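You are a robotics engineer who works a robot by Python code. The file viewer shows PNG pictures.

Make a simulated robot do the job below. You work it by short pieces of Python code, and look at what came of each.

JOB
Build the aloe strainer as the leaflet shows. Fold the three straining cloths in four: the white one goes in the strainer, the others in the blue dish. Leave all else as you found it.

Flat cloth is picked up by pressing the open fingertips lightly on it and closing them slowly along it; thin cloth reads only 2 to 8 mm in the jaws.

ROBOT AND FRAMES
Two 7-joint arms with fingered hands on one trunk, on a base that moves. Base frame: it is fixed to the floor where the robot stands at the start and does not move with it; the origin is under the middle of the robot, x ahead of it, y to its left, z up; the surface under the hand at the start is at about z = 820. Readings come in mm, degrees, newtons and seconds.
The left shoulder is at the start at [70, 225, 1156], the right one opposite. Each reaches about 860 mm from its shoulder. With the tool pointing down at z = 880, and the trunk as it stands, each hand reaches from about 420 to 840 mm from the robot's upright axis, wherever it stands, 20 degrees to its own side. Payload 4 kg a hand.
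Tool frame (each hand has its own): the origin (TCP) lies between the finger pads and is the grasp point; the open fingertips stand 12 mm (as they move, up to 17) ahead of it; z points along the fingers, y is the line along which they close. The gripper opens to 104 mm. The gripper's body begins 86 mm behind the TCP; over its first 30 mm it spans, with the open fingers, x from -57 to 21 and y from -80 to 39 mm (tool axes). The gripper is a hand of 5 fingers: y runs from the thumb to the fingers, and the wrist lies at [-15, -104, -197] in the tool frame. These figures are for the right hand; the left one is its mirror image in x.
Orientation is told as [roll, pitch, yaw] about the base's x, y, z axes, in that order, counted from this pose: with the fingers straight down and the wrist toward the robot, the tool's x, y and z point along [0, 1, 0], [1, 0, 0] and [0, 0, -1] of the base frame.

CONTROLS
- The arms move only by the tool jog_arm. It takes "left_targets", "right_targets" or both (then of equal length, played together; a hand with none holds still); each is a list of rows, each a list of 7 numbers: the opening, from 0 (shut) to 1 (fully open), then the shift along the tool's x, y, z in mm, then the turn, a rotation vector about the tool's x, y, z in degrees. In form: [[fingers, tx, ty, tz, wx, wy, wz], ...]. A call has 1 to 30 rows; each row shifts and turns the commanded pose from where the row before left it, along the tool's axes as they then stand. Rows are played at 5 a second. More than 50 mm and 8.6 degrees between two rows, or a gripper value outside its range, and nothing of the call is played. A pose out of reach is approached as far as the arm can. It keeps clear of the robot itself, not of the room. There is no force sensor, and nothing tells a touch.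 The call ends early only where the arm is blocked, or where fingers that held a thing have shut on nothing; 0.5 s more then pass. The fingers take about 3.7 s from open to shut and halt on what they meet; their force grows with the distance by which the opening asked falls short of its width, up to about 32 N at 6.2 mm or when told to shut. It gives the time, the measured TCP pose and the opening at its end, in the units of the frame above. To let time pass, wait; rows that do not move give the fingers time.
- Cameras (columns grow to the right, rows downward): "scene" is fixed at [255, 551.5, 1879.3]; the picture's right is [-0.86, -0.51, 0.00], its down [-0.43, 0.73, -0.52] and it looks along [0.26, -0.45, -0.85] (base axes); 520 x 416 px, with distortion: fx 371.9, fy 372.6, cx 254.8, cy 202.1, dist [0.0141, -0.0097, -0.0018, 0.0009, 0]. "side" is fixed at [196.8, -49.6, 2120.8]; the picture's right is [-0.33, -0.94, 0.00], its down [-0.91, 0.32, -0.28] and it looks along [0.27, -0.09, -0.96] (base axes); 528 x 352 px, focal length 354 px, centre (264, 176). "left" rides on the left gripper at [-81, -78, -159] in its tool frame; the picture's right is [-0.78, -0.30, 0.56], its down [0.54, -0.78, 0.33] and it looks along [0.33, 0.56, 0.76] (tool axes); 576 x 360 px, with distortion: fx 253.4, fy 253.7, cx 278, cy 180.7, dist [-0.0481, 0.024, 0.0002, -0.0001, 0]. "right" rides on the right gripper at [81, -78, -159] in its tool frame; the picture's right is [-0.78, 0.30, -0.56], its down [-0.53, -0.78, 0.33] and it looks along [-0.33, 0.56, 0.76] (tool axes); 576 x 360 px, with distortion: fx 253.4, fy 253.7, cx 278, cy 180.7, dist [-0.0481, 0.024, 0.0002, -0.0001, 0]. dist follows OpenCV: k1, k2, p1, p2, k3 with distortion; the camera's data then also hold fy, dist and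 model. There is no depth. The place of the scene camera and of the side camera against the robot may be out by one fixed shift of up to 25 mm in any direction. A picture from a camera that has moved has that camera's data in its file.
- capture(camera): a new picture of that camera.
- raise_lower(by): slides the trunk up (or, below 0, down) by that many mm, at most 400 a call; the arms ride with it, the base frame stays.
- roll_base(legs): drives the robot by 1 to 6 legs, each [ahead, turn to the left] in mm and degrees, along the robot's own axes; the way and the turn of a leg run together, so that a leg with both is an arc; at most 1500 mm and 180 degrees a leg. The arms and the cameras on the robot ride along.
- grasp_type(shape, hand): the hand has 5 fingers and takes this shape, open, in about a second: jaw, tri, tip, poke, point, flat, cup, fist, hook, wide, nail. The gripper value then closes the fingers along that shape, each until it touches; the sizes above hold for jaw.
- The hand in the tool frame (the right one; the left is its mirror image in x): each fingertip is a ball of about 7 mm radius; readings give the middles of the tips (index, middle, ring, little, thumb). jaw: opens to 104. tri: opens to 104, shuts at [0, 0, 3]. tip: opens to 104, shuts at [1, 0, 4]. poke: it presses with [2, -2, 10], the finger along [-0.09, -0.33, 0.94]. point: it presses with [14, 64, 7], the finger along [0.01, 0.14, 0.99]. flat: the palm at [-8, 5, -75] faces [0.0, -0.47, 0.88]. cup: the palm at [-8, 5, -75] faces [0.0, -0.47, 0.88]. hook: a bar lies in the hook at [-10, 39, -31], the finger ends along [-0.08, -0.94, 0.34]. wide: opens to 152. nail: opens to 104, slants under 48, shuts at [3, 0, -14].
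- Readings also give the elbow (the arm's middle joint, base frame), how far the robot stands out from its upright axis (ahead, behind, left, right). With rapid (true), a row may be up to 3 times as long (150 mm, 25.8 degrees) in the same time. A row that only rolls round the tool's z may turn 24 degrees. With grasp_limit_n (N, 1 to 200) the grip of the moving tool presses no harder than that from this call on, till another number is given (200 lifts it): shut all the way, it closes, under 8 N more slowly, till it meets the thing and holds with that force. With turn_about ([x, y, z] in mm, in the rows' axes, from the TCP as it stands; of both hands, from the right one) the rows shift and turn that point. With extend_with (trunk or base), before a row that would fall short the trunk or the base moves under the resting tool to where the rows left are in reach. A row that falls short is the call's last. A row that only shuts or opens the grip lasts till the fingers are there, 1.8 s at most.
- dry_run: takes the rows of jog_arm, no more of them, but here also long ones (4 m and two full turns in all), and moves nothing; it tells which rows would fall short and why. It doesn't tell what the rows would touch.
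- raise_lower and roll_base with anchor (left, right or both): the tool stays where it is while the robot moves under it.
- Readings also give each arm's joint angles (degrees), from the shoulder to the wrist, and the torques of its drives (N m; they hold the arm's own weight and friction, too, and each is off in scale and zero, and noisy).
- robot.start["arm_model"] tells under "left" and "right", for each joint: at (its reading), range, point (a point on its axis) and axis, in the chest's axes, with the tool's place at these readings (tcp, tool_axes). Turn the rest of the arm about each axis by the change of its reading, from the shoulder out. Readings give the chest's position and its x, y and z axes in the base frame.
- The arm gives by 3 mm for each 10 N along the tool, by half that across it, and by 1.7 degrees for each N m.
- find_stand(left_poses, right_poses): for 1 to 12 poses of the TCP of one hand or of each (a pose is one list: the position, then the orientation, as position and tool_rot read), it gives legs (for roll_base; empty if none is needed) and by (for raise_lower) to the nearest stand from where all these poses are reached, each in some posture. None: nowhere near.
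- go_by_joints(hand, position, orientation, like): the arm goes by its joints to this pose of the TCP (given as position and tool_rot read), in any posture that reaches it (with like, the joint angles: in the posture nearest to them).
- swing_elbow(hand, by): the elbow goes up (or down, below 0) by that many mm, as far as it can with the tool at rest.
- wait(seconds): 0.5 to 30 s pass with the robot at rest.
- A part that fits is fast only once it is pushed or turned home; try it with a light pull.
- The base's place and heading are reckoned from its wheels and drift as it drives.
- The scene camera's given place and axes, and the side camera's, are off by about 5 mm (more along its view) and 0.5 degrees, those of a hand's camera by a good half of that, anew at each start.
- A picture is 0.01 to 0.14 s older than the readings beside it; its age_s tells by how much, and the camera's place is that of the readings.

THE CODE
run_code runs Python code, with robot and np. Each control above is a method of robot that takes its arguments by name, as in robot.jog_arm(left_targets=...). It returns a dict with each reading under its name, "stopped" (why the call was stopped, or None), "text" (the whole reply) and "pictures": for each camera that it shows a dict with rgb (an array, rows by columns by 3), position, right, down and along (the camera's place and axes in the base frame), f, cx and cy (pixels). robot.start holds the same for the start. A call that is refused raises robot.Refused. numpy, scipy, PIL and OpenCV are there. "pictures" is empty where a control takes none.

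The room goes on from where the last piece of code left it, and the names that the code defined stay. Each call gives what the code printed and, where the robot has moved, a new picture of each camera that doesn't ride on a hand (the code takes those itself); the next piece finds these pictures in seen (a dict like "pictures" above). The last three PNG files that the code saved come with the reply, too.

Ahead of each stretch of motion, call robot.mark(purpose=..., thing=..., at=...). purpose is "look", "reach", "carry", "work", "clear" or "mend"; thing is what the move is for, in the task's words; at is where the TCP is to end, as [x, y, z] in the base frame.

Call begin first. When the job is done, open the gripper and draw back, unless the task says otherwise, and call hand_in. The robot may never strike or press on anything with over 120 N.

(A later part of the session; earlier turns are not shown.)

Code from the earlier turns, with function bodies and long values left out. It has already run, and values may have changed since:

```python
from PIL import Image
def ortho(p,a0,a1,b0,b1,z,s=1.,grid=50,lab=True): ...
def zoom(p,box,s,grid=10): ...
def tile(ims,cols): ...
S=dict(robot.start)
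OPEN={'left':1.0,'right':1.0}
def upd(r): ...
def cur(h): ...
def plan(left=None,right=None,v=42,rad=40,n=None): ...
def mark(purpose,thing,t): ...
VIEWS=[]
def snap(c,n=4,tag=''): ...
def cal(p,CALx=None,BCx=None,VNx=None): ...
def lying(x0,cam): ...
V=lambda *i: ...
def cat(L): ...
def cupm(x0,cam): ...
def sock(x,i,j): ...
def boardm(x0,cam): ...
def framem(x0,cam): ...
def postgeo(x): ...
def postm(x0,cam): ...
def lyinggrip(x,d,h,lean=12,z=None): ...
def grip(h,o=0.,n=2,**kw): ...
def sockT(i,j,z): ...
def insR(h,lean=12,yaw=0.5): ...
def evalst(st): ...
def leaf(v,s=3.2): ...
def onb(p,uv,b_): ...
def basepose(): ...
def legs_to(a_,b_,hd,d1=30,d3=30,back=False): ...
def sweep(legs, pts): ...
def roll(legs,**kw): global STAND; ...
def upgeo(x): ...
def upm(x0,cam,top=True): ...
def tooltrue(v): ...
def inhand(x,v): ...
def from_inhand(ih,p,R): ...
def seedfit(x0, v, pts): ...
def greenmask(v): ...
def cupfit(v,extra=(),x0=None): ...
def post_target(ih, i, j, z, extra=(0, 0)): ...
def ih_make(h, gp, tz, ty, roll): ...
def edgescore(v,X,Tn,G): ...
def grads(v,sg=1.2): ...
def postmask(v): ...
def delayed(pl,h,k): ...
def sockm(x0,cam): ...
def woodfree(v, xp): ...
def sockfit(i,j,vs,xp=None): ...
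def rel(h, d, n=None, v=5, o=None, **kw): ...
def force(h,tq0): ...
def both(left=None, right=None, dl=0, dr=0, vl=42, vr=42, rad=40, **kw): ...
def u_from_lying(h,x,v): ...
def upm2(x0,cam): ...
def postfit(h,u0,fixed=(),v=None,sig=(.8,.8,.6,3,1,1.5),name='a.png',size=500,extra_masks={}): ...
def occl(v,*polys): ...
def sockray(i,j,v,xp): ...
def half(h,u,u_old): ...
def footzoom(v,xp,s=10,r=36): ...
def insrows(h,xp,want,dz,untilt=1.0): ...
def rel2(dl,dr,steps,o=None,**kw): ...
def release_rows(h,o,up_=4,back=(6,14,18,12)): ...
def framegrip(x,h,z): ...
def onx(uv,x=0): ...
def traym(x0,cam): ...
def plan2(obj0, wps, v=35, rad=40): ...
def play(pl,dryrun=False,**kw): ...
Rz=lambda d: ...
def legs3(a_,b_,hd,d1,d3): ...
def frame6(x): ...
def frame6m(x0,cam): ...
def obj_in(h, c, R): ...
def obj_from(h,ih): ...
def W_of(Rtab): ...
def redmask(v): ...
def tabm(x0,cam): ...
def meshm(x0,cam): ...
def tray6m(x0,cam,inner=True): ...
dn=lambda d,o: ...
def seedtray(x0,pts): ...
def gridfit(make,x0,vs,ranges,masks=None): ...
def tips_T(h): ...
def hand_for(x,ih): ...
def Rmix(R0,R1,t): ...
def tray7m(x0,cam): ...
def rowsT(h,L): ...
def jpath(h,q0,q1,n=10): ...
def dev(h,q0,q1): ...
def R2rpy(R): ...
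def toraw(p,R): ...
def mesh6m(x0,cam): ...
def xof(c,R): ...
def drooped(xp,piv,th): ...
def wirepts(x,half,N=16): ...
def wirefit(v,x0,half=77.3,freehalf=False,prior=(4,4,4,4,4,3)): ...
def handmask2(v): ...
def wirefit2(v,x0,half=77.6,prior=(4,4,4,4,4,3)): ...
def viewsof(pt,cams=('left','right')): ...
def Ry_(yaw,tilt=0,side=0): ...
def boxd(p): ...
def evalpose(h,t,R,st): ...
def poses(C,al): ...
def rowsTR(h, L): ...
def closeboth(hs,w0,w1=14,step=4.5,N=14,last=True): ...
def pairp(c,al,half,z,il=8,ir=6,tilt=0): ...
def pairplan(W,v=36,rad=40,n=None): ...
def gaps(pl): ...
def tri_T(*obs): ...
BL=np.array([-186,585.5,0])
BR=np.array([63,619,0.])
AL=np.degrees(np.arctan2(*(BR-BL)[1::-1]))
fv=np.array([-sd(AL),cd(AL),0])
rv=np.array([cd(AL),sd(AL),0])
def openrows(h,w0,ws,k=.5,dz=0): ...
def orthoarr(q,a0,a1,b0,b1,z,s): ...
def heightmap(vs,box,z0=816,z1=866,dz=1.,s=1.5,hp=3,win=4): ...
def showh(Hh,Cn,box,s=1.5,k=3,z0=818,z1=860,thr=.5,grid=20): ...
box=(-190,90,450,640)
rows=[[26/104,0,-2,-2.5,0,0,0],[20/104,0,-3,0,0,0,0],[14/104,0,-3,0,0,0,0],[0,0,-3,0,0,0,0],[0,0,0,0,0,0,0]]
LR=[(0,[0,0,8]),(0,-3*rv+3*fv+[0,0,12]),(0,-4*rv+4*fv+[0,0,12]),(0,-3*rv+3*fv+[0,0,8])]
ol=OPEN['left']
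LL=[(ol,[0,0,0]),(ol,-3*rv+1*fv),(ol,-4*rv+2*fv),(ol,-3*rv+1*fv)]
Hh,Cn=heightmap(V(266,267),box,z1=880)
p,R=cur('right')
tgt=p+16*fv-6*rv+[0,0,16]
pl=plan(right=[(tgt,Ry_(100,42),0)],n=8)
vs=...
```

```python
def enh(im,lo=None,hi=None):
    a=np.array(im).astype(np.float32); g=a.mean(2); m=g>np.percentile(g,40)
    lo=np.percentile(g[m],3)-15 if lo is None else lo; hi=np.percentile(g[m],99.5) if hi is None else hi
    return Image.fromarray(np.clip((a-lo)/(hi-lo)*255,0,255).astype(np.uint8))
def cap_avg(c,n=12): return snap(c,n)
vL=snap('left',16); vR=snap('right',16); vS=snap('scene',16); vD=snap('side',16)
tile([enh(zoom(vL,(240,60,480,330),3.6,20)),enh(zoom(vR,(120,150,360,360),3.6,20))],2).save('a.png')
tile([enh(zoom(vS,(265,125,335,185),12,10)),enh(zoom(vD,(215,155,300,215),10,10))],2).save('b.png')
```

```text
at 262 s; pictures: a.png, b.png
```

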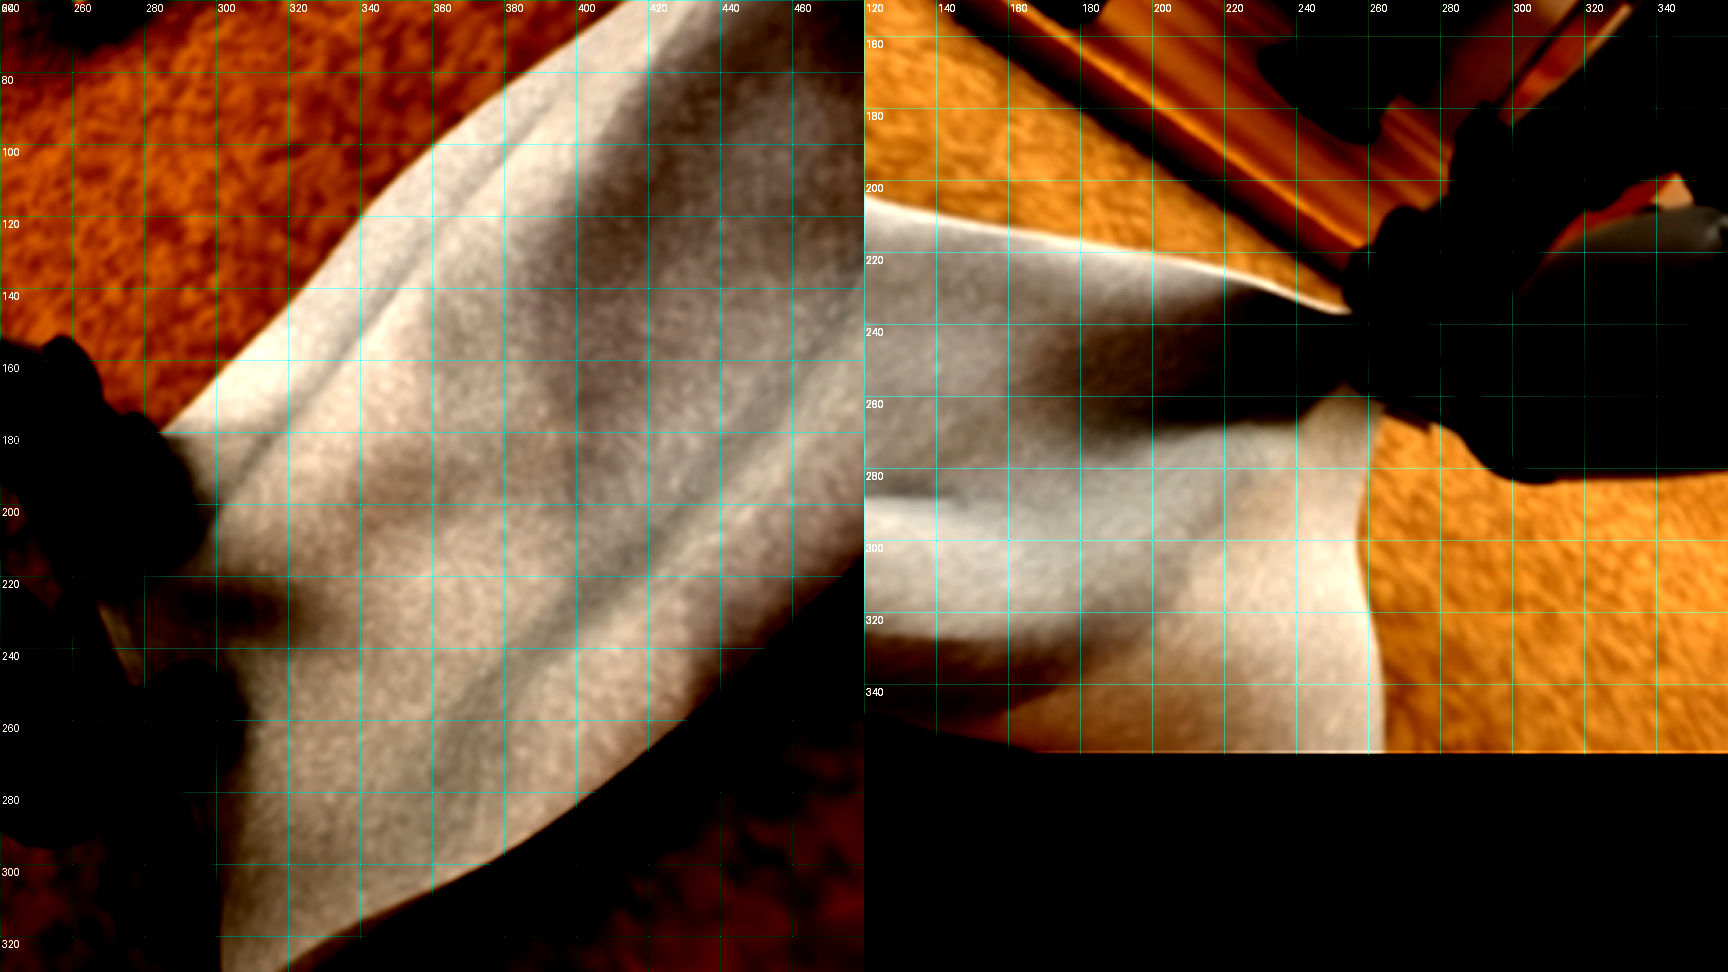

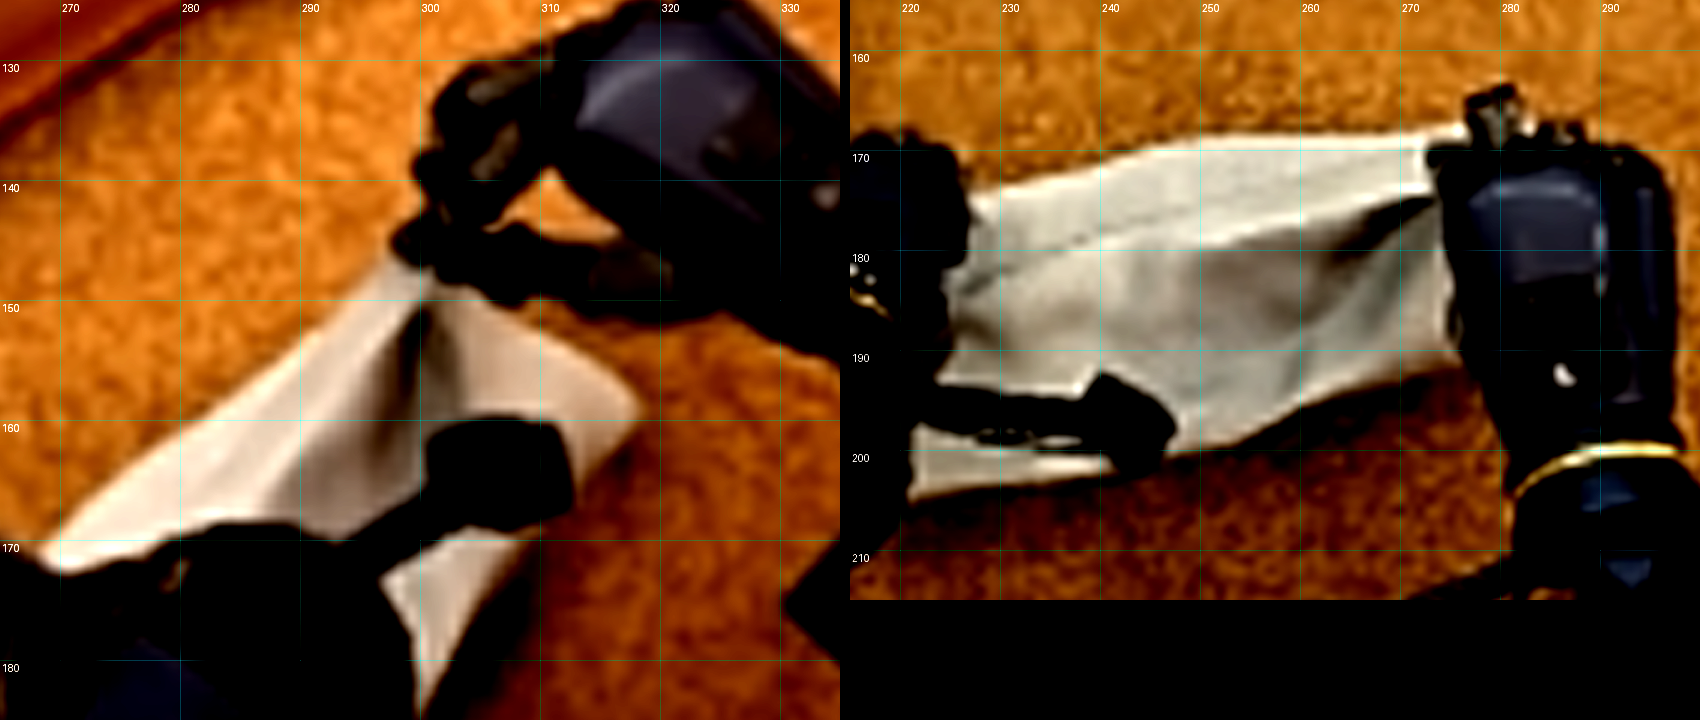

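```python
mark('mend','white straining cloth',[-172,556,892])
rows=[[24/104,0,-2.5,0,0,0,0],[19/104,0,-2.5,0,0,0,0],[14/104,0,-2.5,0,0,0,0],[0,0,-4,0,0,0,0],[0,0,0,0,0,0,0],[0,0,0,0,0,0,0]]
upd(robot.jog_arm(left_targets=rows)); OPEN['left']=0
print(S['left_width'],S['left_fingertips'],cur('left')[0])
v0=snap('left',1)
upd(robot.jog_arm(left_targets=rowsT('left',[(0,[0,0,6]),(0,[-1,2,10]),(0,[-1,3,12])])))
print(S['left_width'],S['left_fingertips'],cur('left')[0])
v1=snap('left',1); v2=snap('right',1)
tile([zoom(v0,(200,100,460,360),2.4,0),zoom(v1,(200,100,460,360),2.4,0),zoom(v2,(0,60,300,360),2.08,0)],3).save('a.png')
```

```text
8.3 [[-7.4, 8.6, 2.8], [9.3, 7.4, 2.1], [24.7, -5.8, -64.6], [37.3, -5.7, -69.7], [-2.0, -4.1, 0.5]] [-165.4  535.6  833. ]
5.0 [[-8.6, 7.5, 3.6], [9.1, 7.4, 1.7], [25.1, -5.5, -65.9], [37.3, -5.7, -69.7], [-2.0, -4.1, 0.5]] [-167.5  540.2  861.5]
at 265 s; pictures: scene, side, a.png
```

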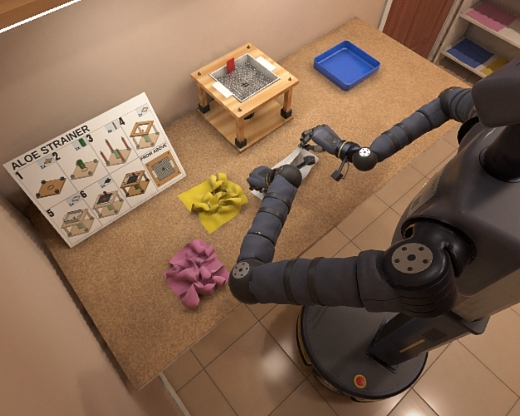

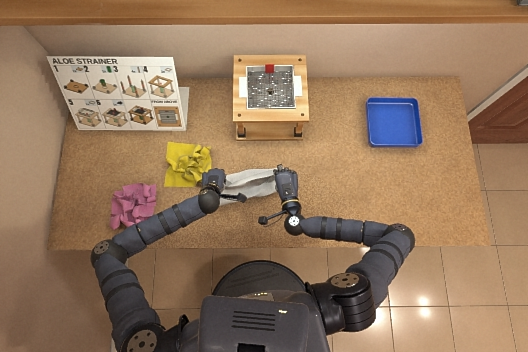

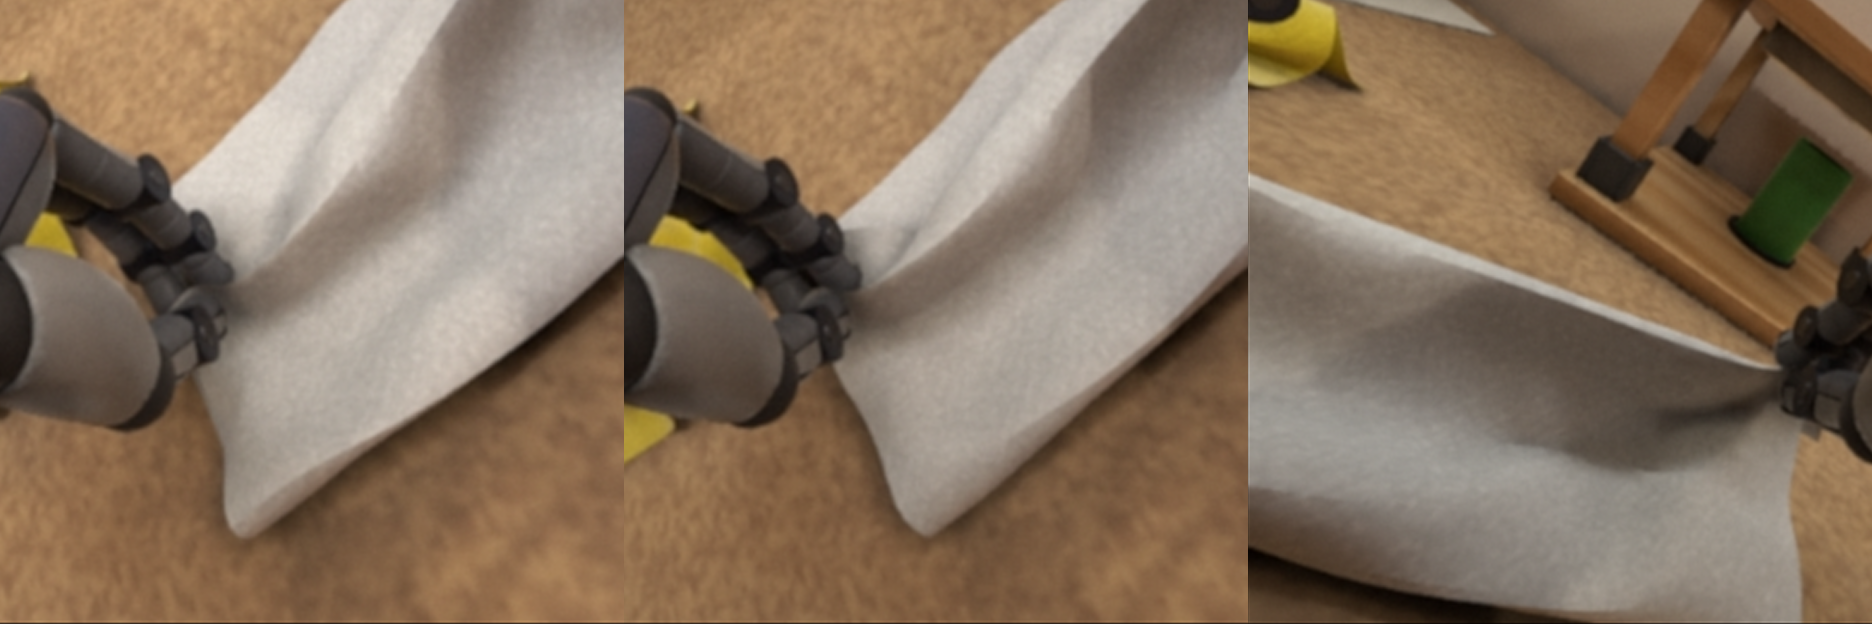

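```python
pr=cur('right')[0]
tl=pr-211*rv
pl=plan(left=[(tl+[0,0,2],Ry_(93,50),0)],right=[(pr+[0,0,2],Ry_(102,50),0)],n=8); gaps(pl)
if play(pl,True):
    play(pl)
    for h in('left','right'): print(h,S[h+'_width'],[S[h+'_fingertips'][k] for k in(0,1,4)])
    vs=[snap(c,1) for c in ('left','right')]+[snap(c,3) for c in ('side','scene')]; print([v['id'] for v in vs])
    tile([zoom(v,(0,0,576,360),1.6,0) for v in vs[:2]],2).save('a.png')
    tile([zoom(vs[2],(205,150,305,220),9,0),zoom(vs[3],(240,120,340,210),7,0)],2).save('b.png')
```

```text
spacing [209, 209, 209, 209, 210, 210, 210, 211, 211] cam min 76
8 every row is in reach
left track: max err 0.0 min margin 37 q end [ 25  27 -73 101 -59 -57  95] elbow end [-421.  150.  991.] min elbow z 991
right track: max err 0.0 min margin 29 q end [ 10  44 -58 111 -62 -59 102] elbow end [ 375.  268. 1021.] min elbow z 1021
left at [-174.5  556.1  894.3] off [-0.1 -0.5  0.2] ang 0.2 w 5.0 q [40, 29, -92, 101, -52, -69, 104] elb [-444.0, 203.0, 1034.0]
right at [ 34.2 584.7 894. ] off [-0.5  0.  -0.1] ang 0.5 w 0.0 q [23, 48, -76, 111, -59, -69, 108] elb [380.0, 306.0, 1049.0]
left 5.0 [[-8.3, 7.2, 3.3], [9.1, 6.6, 1.8], [-1.0, -4.1, 1.2]]
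right 0.0 [[8.6, 0.6, 2.6], [-8.8, -0.1, 3.8], [-0.9, -11.0, 3.9]]
[281, 282, 283, 284]
at 270 s; pictures: scene, side, a.png, b.png
```

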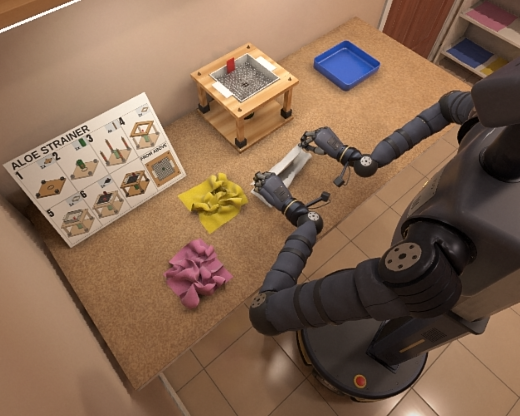

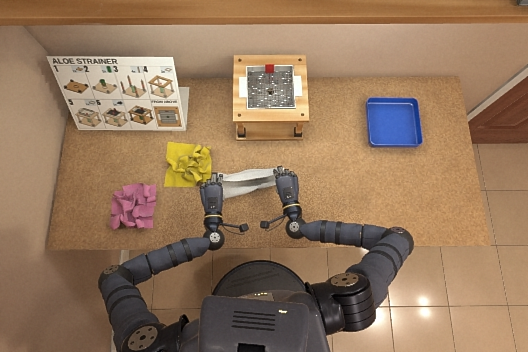

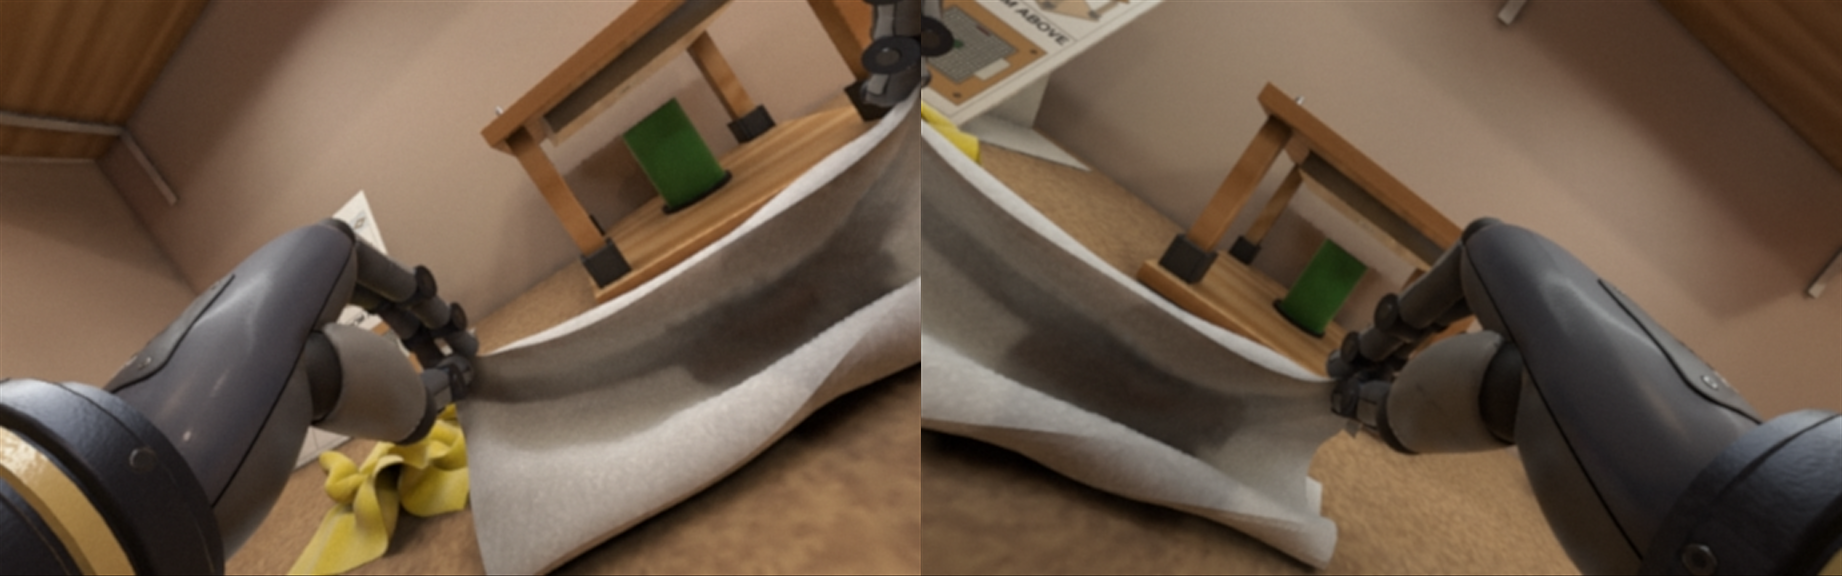

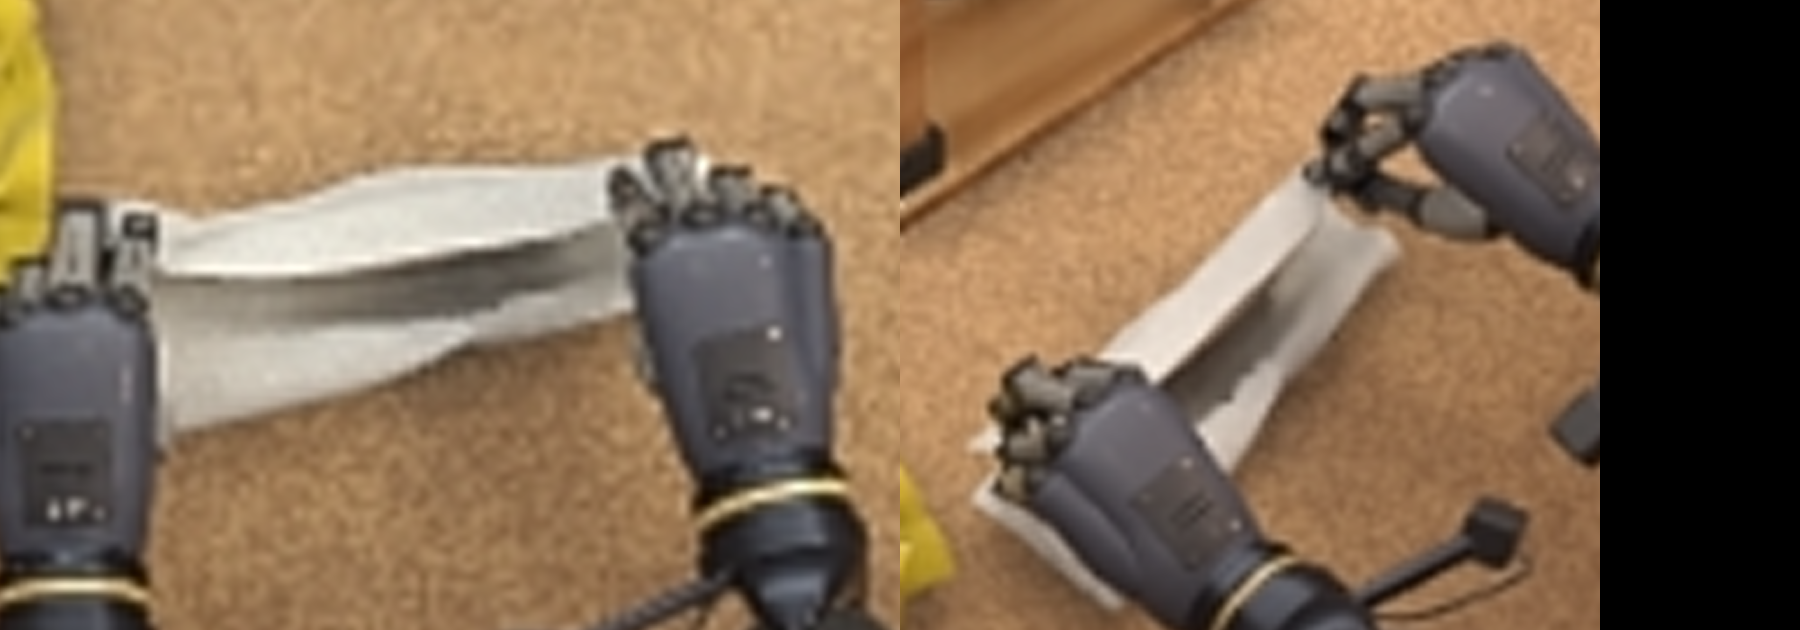

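```python
Bc=(BL+BR)/2-6.5*rv
W=[(Bc-125*fv,AL,105.5,892,5,4,50),(Bc-125*fv,AL,105.5,884,5,4,50),(Bc-80*fv,AL,105.5,878,5,4,50),(Bc-80*fv,AL,105.5,864,5,4,46)]
pl=pairplan(W,v=16,rad=12); gaps(pl)
if play(pl,True):
    mark('work','white straining cloth',pl['right'][1][-1][0])
    play(pl)
    for h in('left','right'): print(h,S[h+'_width'],[S[h+'_fingertips'][k] for k in(0,1,4)])
    vs=[snap(c,1) for c in ('left','right')]+[snap(c,3) for c in ('side','scene')]; print([v['id'] for v in vs])
    tile([zoom(v,(0,0,576,360),1.6,0) for v in vs[:2]],2).save('a.png')
    tile([ortho(cal(v),-220,130,420,660,824,2.6,20) for v in vs[2:]],2).save('b.png')
```

```text
spacing [211, 211, 211, 211, 211, 211, 211, 211, 211, 211, 211, 211, 211, 211] cam min 75
13 every row is in reach
left track: max err 0.0 min margin 32 q end [ 12  26 -65 105 -63 -53  90] elbow end [-400.   92.  966.] min elbow z 966
right track: max err 0.0 min margin 23 q end [ -1  44 -54 114 -66 -59 101] elbow end [ 384.  224. 1014.] min elbow z 1014
left at [-161.9  508.2  863.7] off [-0.1  0.2 -0.3] ang 0.4 w 5.0 q [35, 29, -94, 104, -52, -72, 103] elb [-441.0, 182.0, 1020.0]
right at [ 47.8 535.8 864.1] off [ 0.6 -0.4  0.1] ang 0.4 w 0.0 q [17, 50, -77, 114, -60, -71, 108] elb [392.0, 284.0, 1047.0]
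left 5.0 [[-8.3, 7.2, 3.3], [9.1, 6.6, 1.8], [-1.0, -4.1, 1.2]]
right 0.0 [[8.6, 0.6, 2.6], [-8.8, -0.1, 3.8], [-0.9, -11.0, 3.9]]
[285, 286, 287, 288]
at 277 s; pictures: scene, side, a.png, b.png
```

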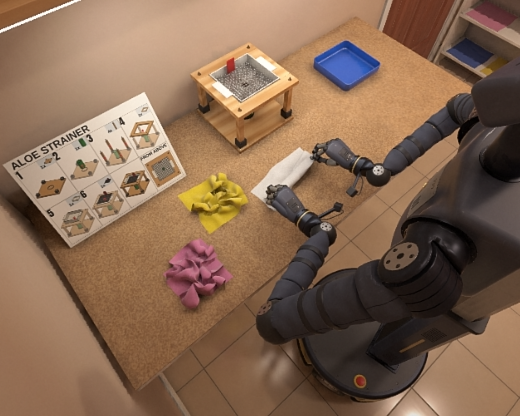

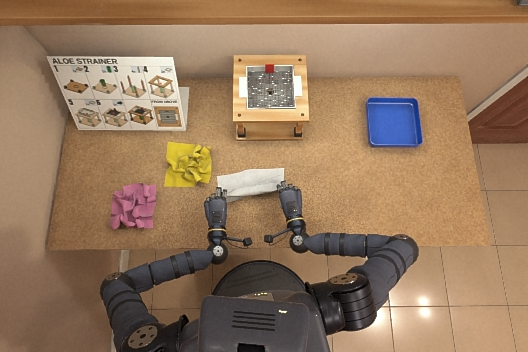

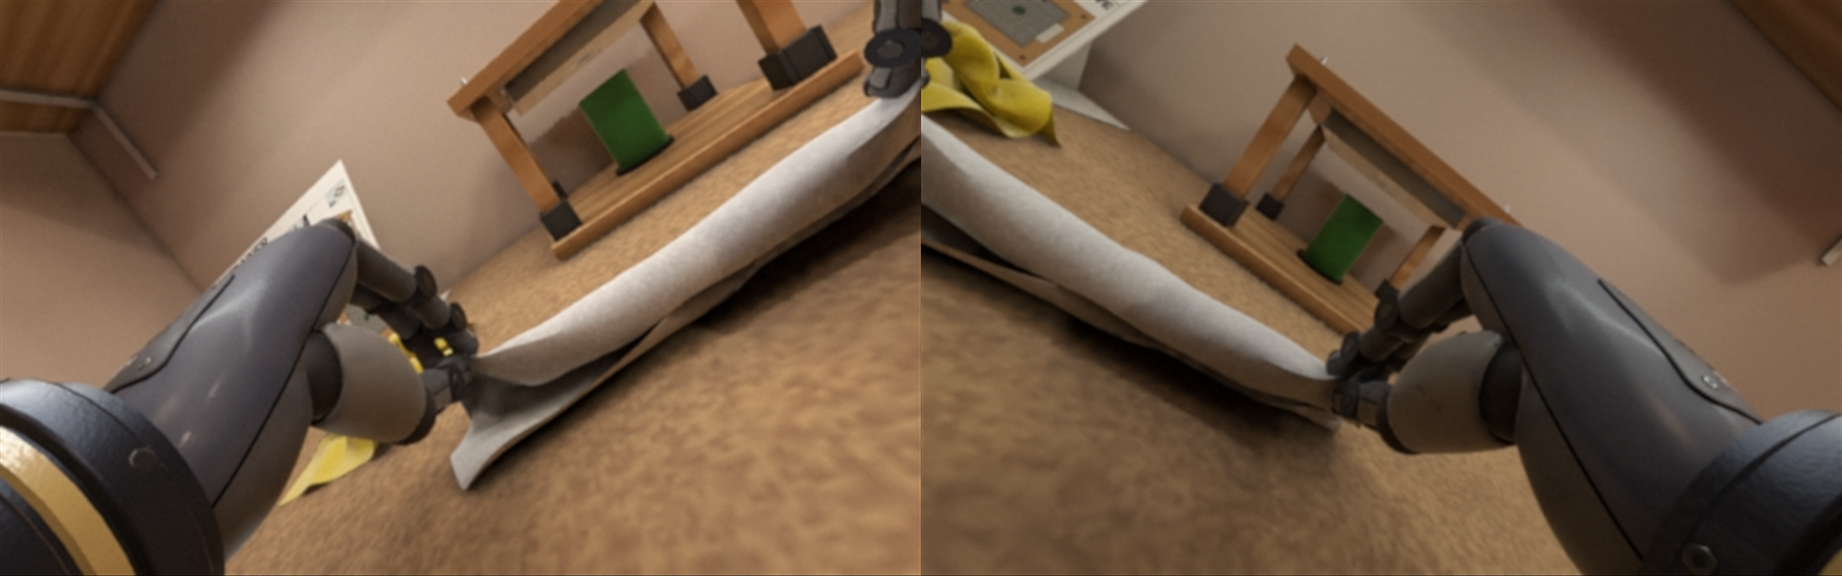

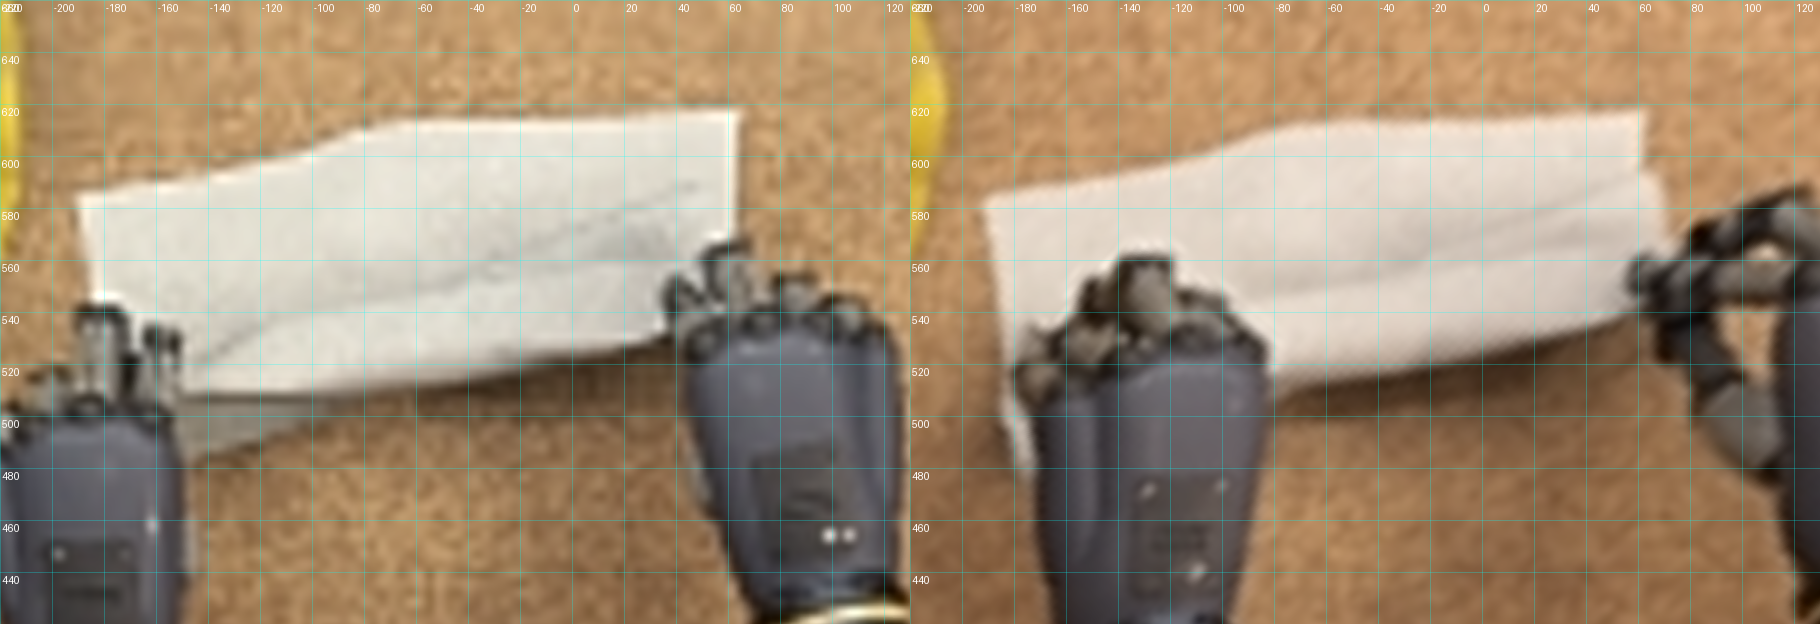

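```python
Bc=(BL+BR)/2-4*rv
W=[(Bc-88*fv,AL,105.5,905,6,5,28),(Bc-105*fv,AL,105.5,936,8,6,8),(Bc-150*fv,AL,105.5,912,8,6,-3),(Bc-186*fv,AL,105.5,874,8,6,-8)]
pl=pairplan(W,v=22,rad=22); gaps(pl)
if play(pl,True):
    mark('mend','white straining cloth',pl['right'][1][-1][0])
    play(pl)
    for h in('left','right'): print(h,S[h+'_width'],[S[h+'_fingertips'][k] for k in(0,1,4)])
    vs=[snap(c,1) for c in ('left','right')]+[snap(c,3) for c in ('side','scene')]; print([v['id'] for v in vs])
    tile([zoom(v,(0,0,576,360),1.6,0) for v in vs[:2]],2).save('a.png')
    tile([ortho(cal(v),-220,130,330,660,822,2.6,20) for v in vs[2:]],2).save('b.png')
```

```text
spacing [212, 211, 211, 211, 211, 211, 211, 211, 211, 211, 211, 211, 211, 211, 211, 211, 211, 211] cam min 64
17 every row is in reach
left track: max err 0.0 min margin 21 q end [ 41  29 -78 123  20 -90  68] elbow end [-447.  214. 1043.] min elbow z 1007
right track: max err 0.0 min margin 7 q end [ 25  55 -62 136  18 -84  72] elbow end [ 404.  318. 1081.] min elbow z 1047
left at [-145.6  403.1  873.8] off [-0.3 -0.2 -0.2] ang 0.4 w 5.0 q [47, 30, -83, 123, 22, -88, 73] elb [-456.0, 226.0, 1062.0]
right at [ 63.2 431.6 873.4] off [-0.7  0.1 -0.6] ang 0.1 w 0.0 q [33, 56, -72, 136, 19, -82, 77] elb [406.0, 329.0, 1100.0]
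left 5.0 [[-8.8, 7.1, 4.1], [9.2, 7.7, 1.9], [-1.0, -4.5, 0.5]]
right 0.0 [[8.6, 0.6, 2.6], [-9.2, 0.8, 4.5], [-1.2, -10.3, 3.5]]
[289, 290, 291, 292]
at 285 s; pictures: scene, side, a.png, b.png
```

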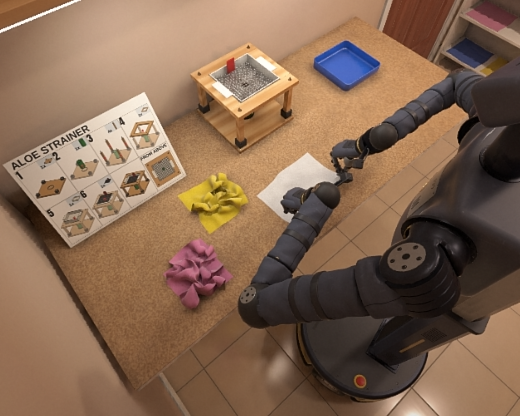

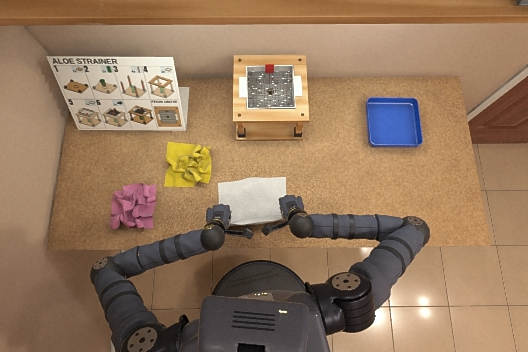

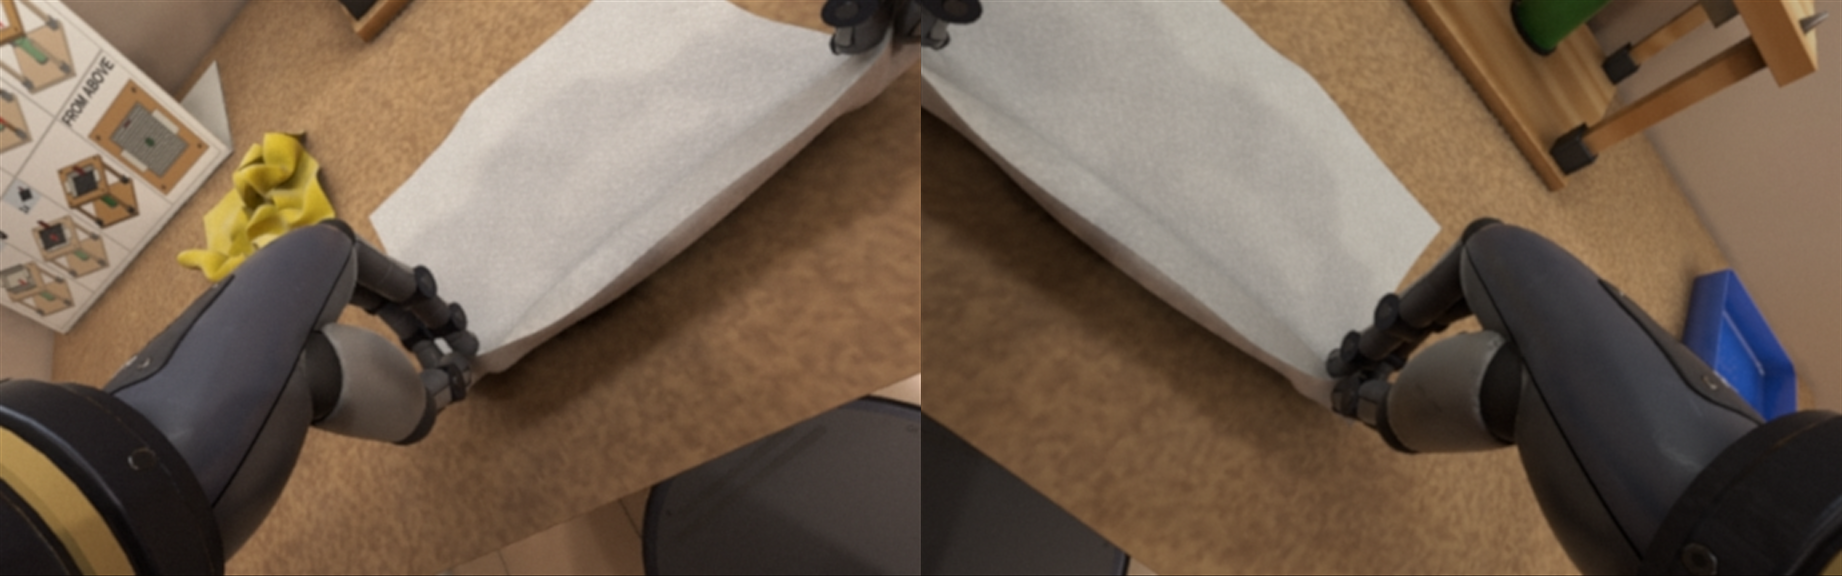

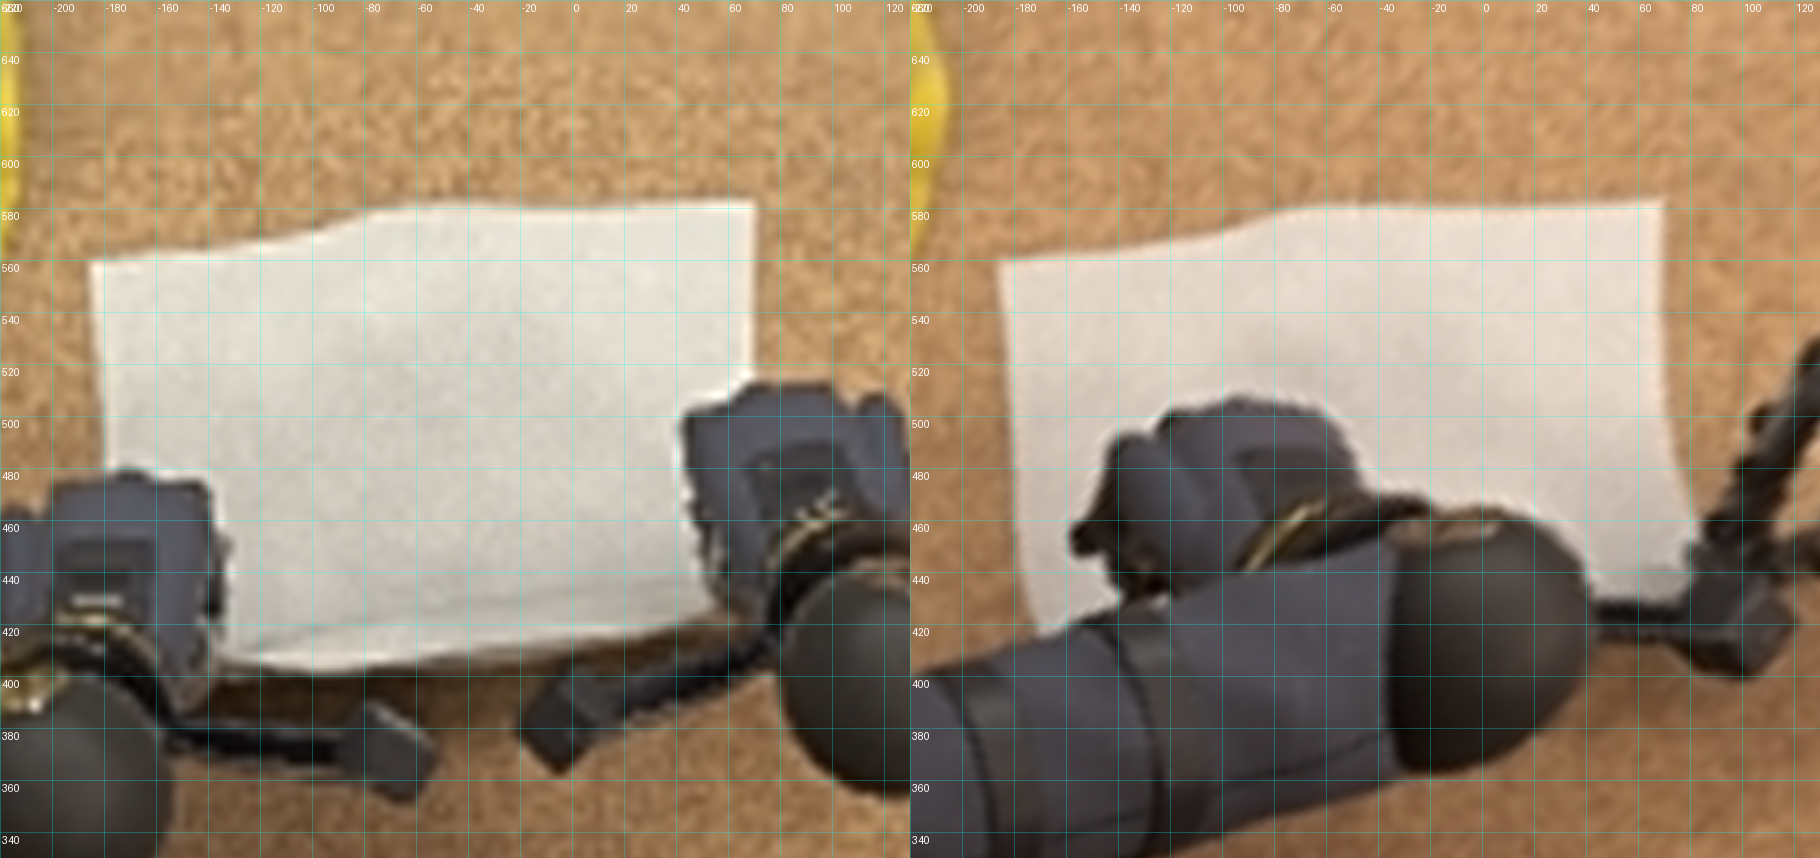

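```python
mark('clear','white straining cloth',cur('right')[0]+[0,15,30])
L=[(.1,[0,0,0]),(.2,[0,0,0]),(.3,[0,0,3]),(.38,[0,2,10]),(.44,[0,5,12]),(.44,[0,8,8])]
upd(robot.jog_arm(left_targets=rowsT('left',L),right_targets=rowsT('right',L))); OPEN['left']=OPEN['right']=.44
vs=[snap(c,1) for c in ('left','right')]+[snap(c,3) for c in ('side','scene')]; print([v['id'] for v in vs])
tile([zoom(v,(0,0,576,360),1.6,0) for v in vs[:2]],2).save('a.png')
tile([ortho(cal(v),-220,130,290,610,822,2.6,20) for v in vs],2).save('b.png')
```

```text
[293, 294, 295, 296]
at 287 s; pictures: scene, side, a.png, b.png
```

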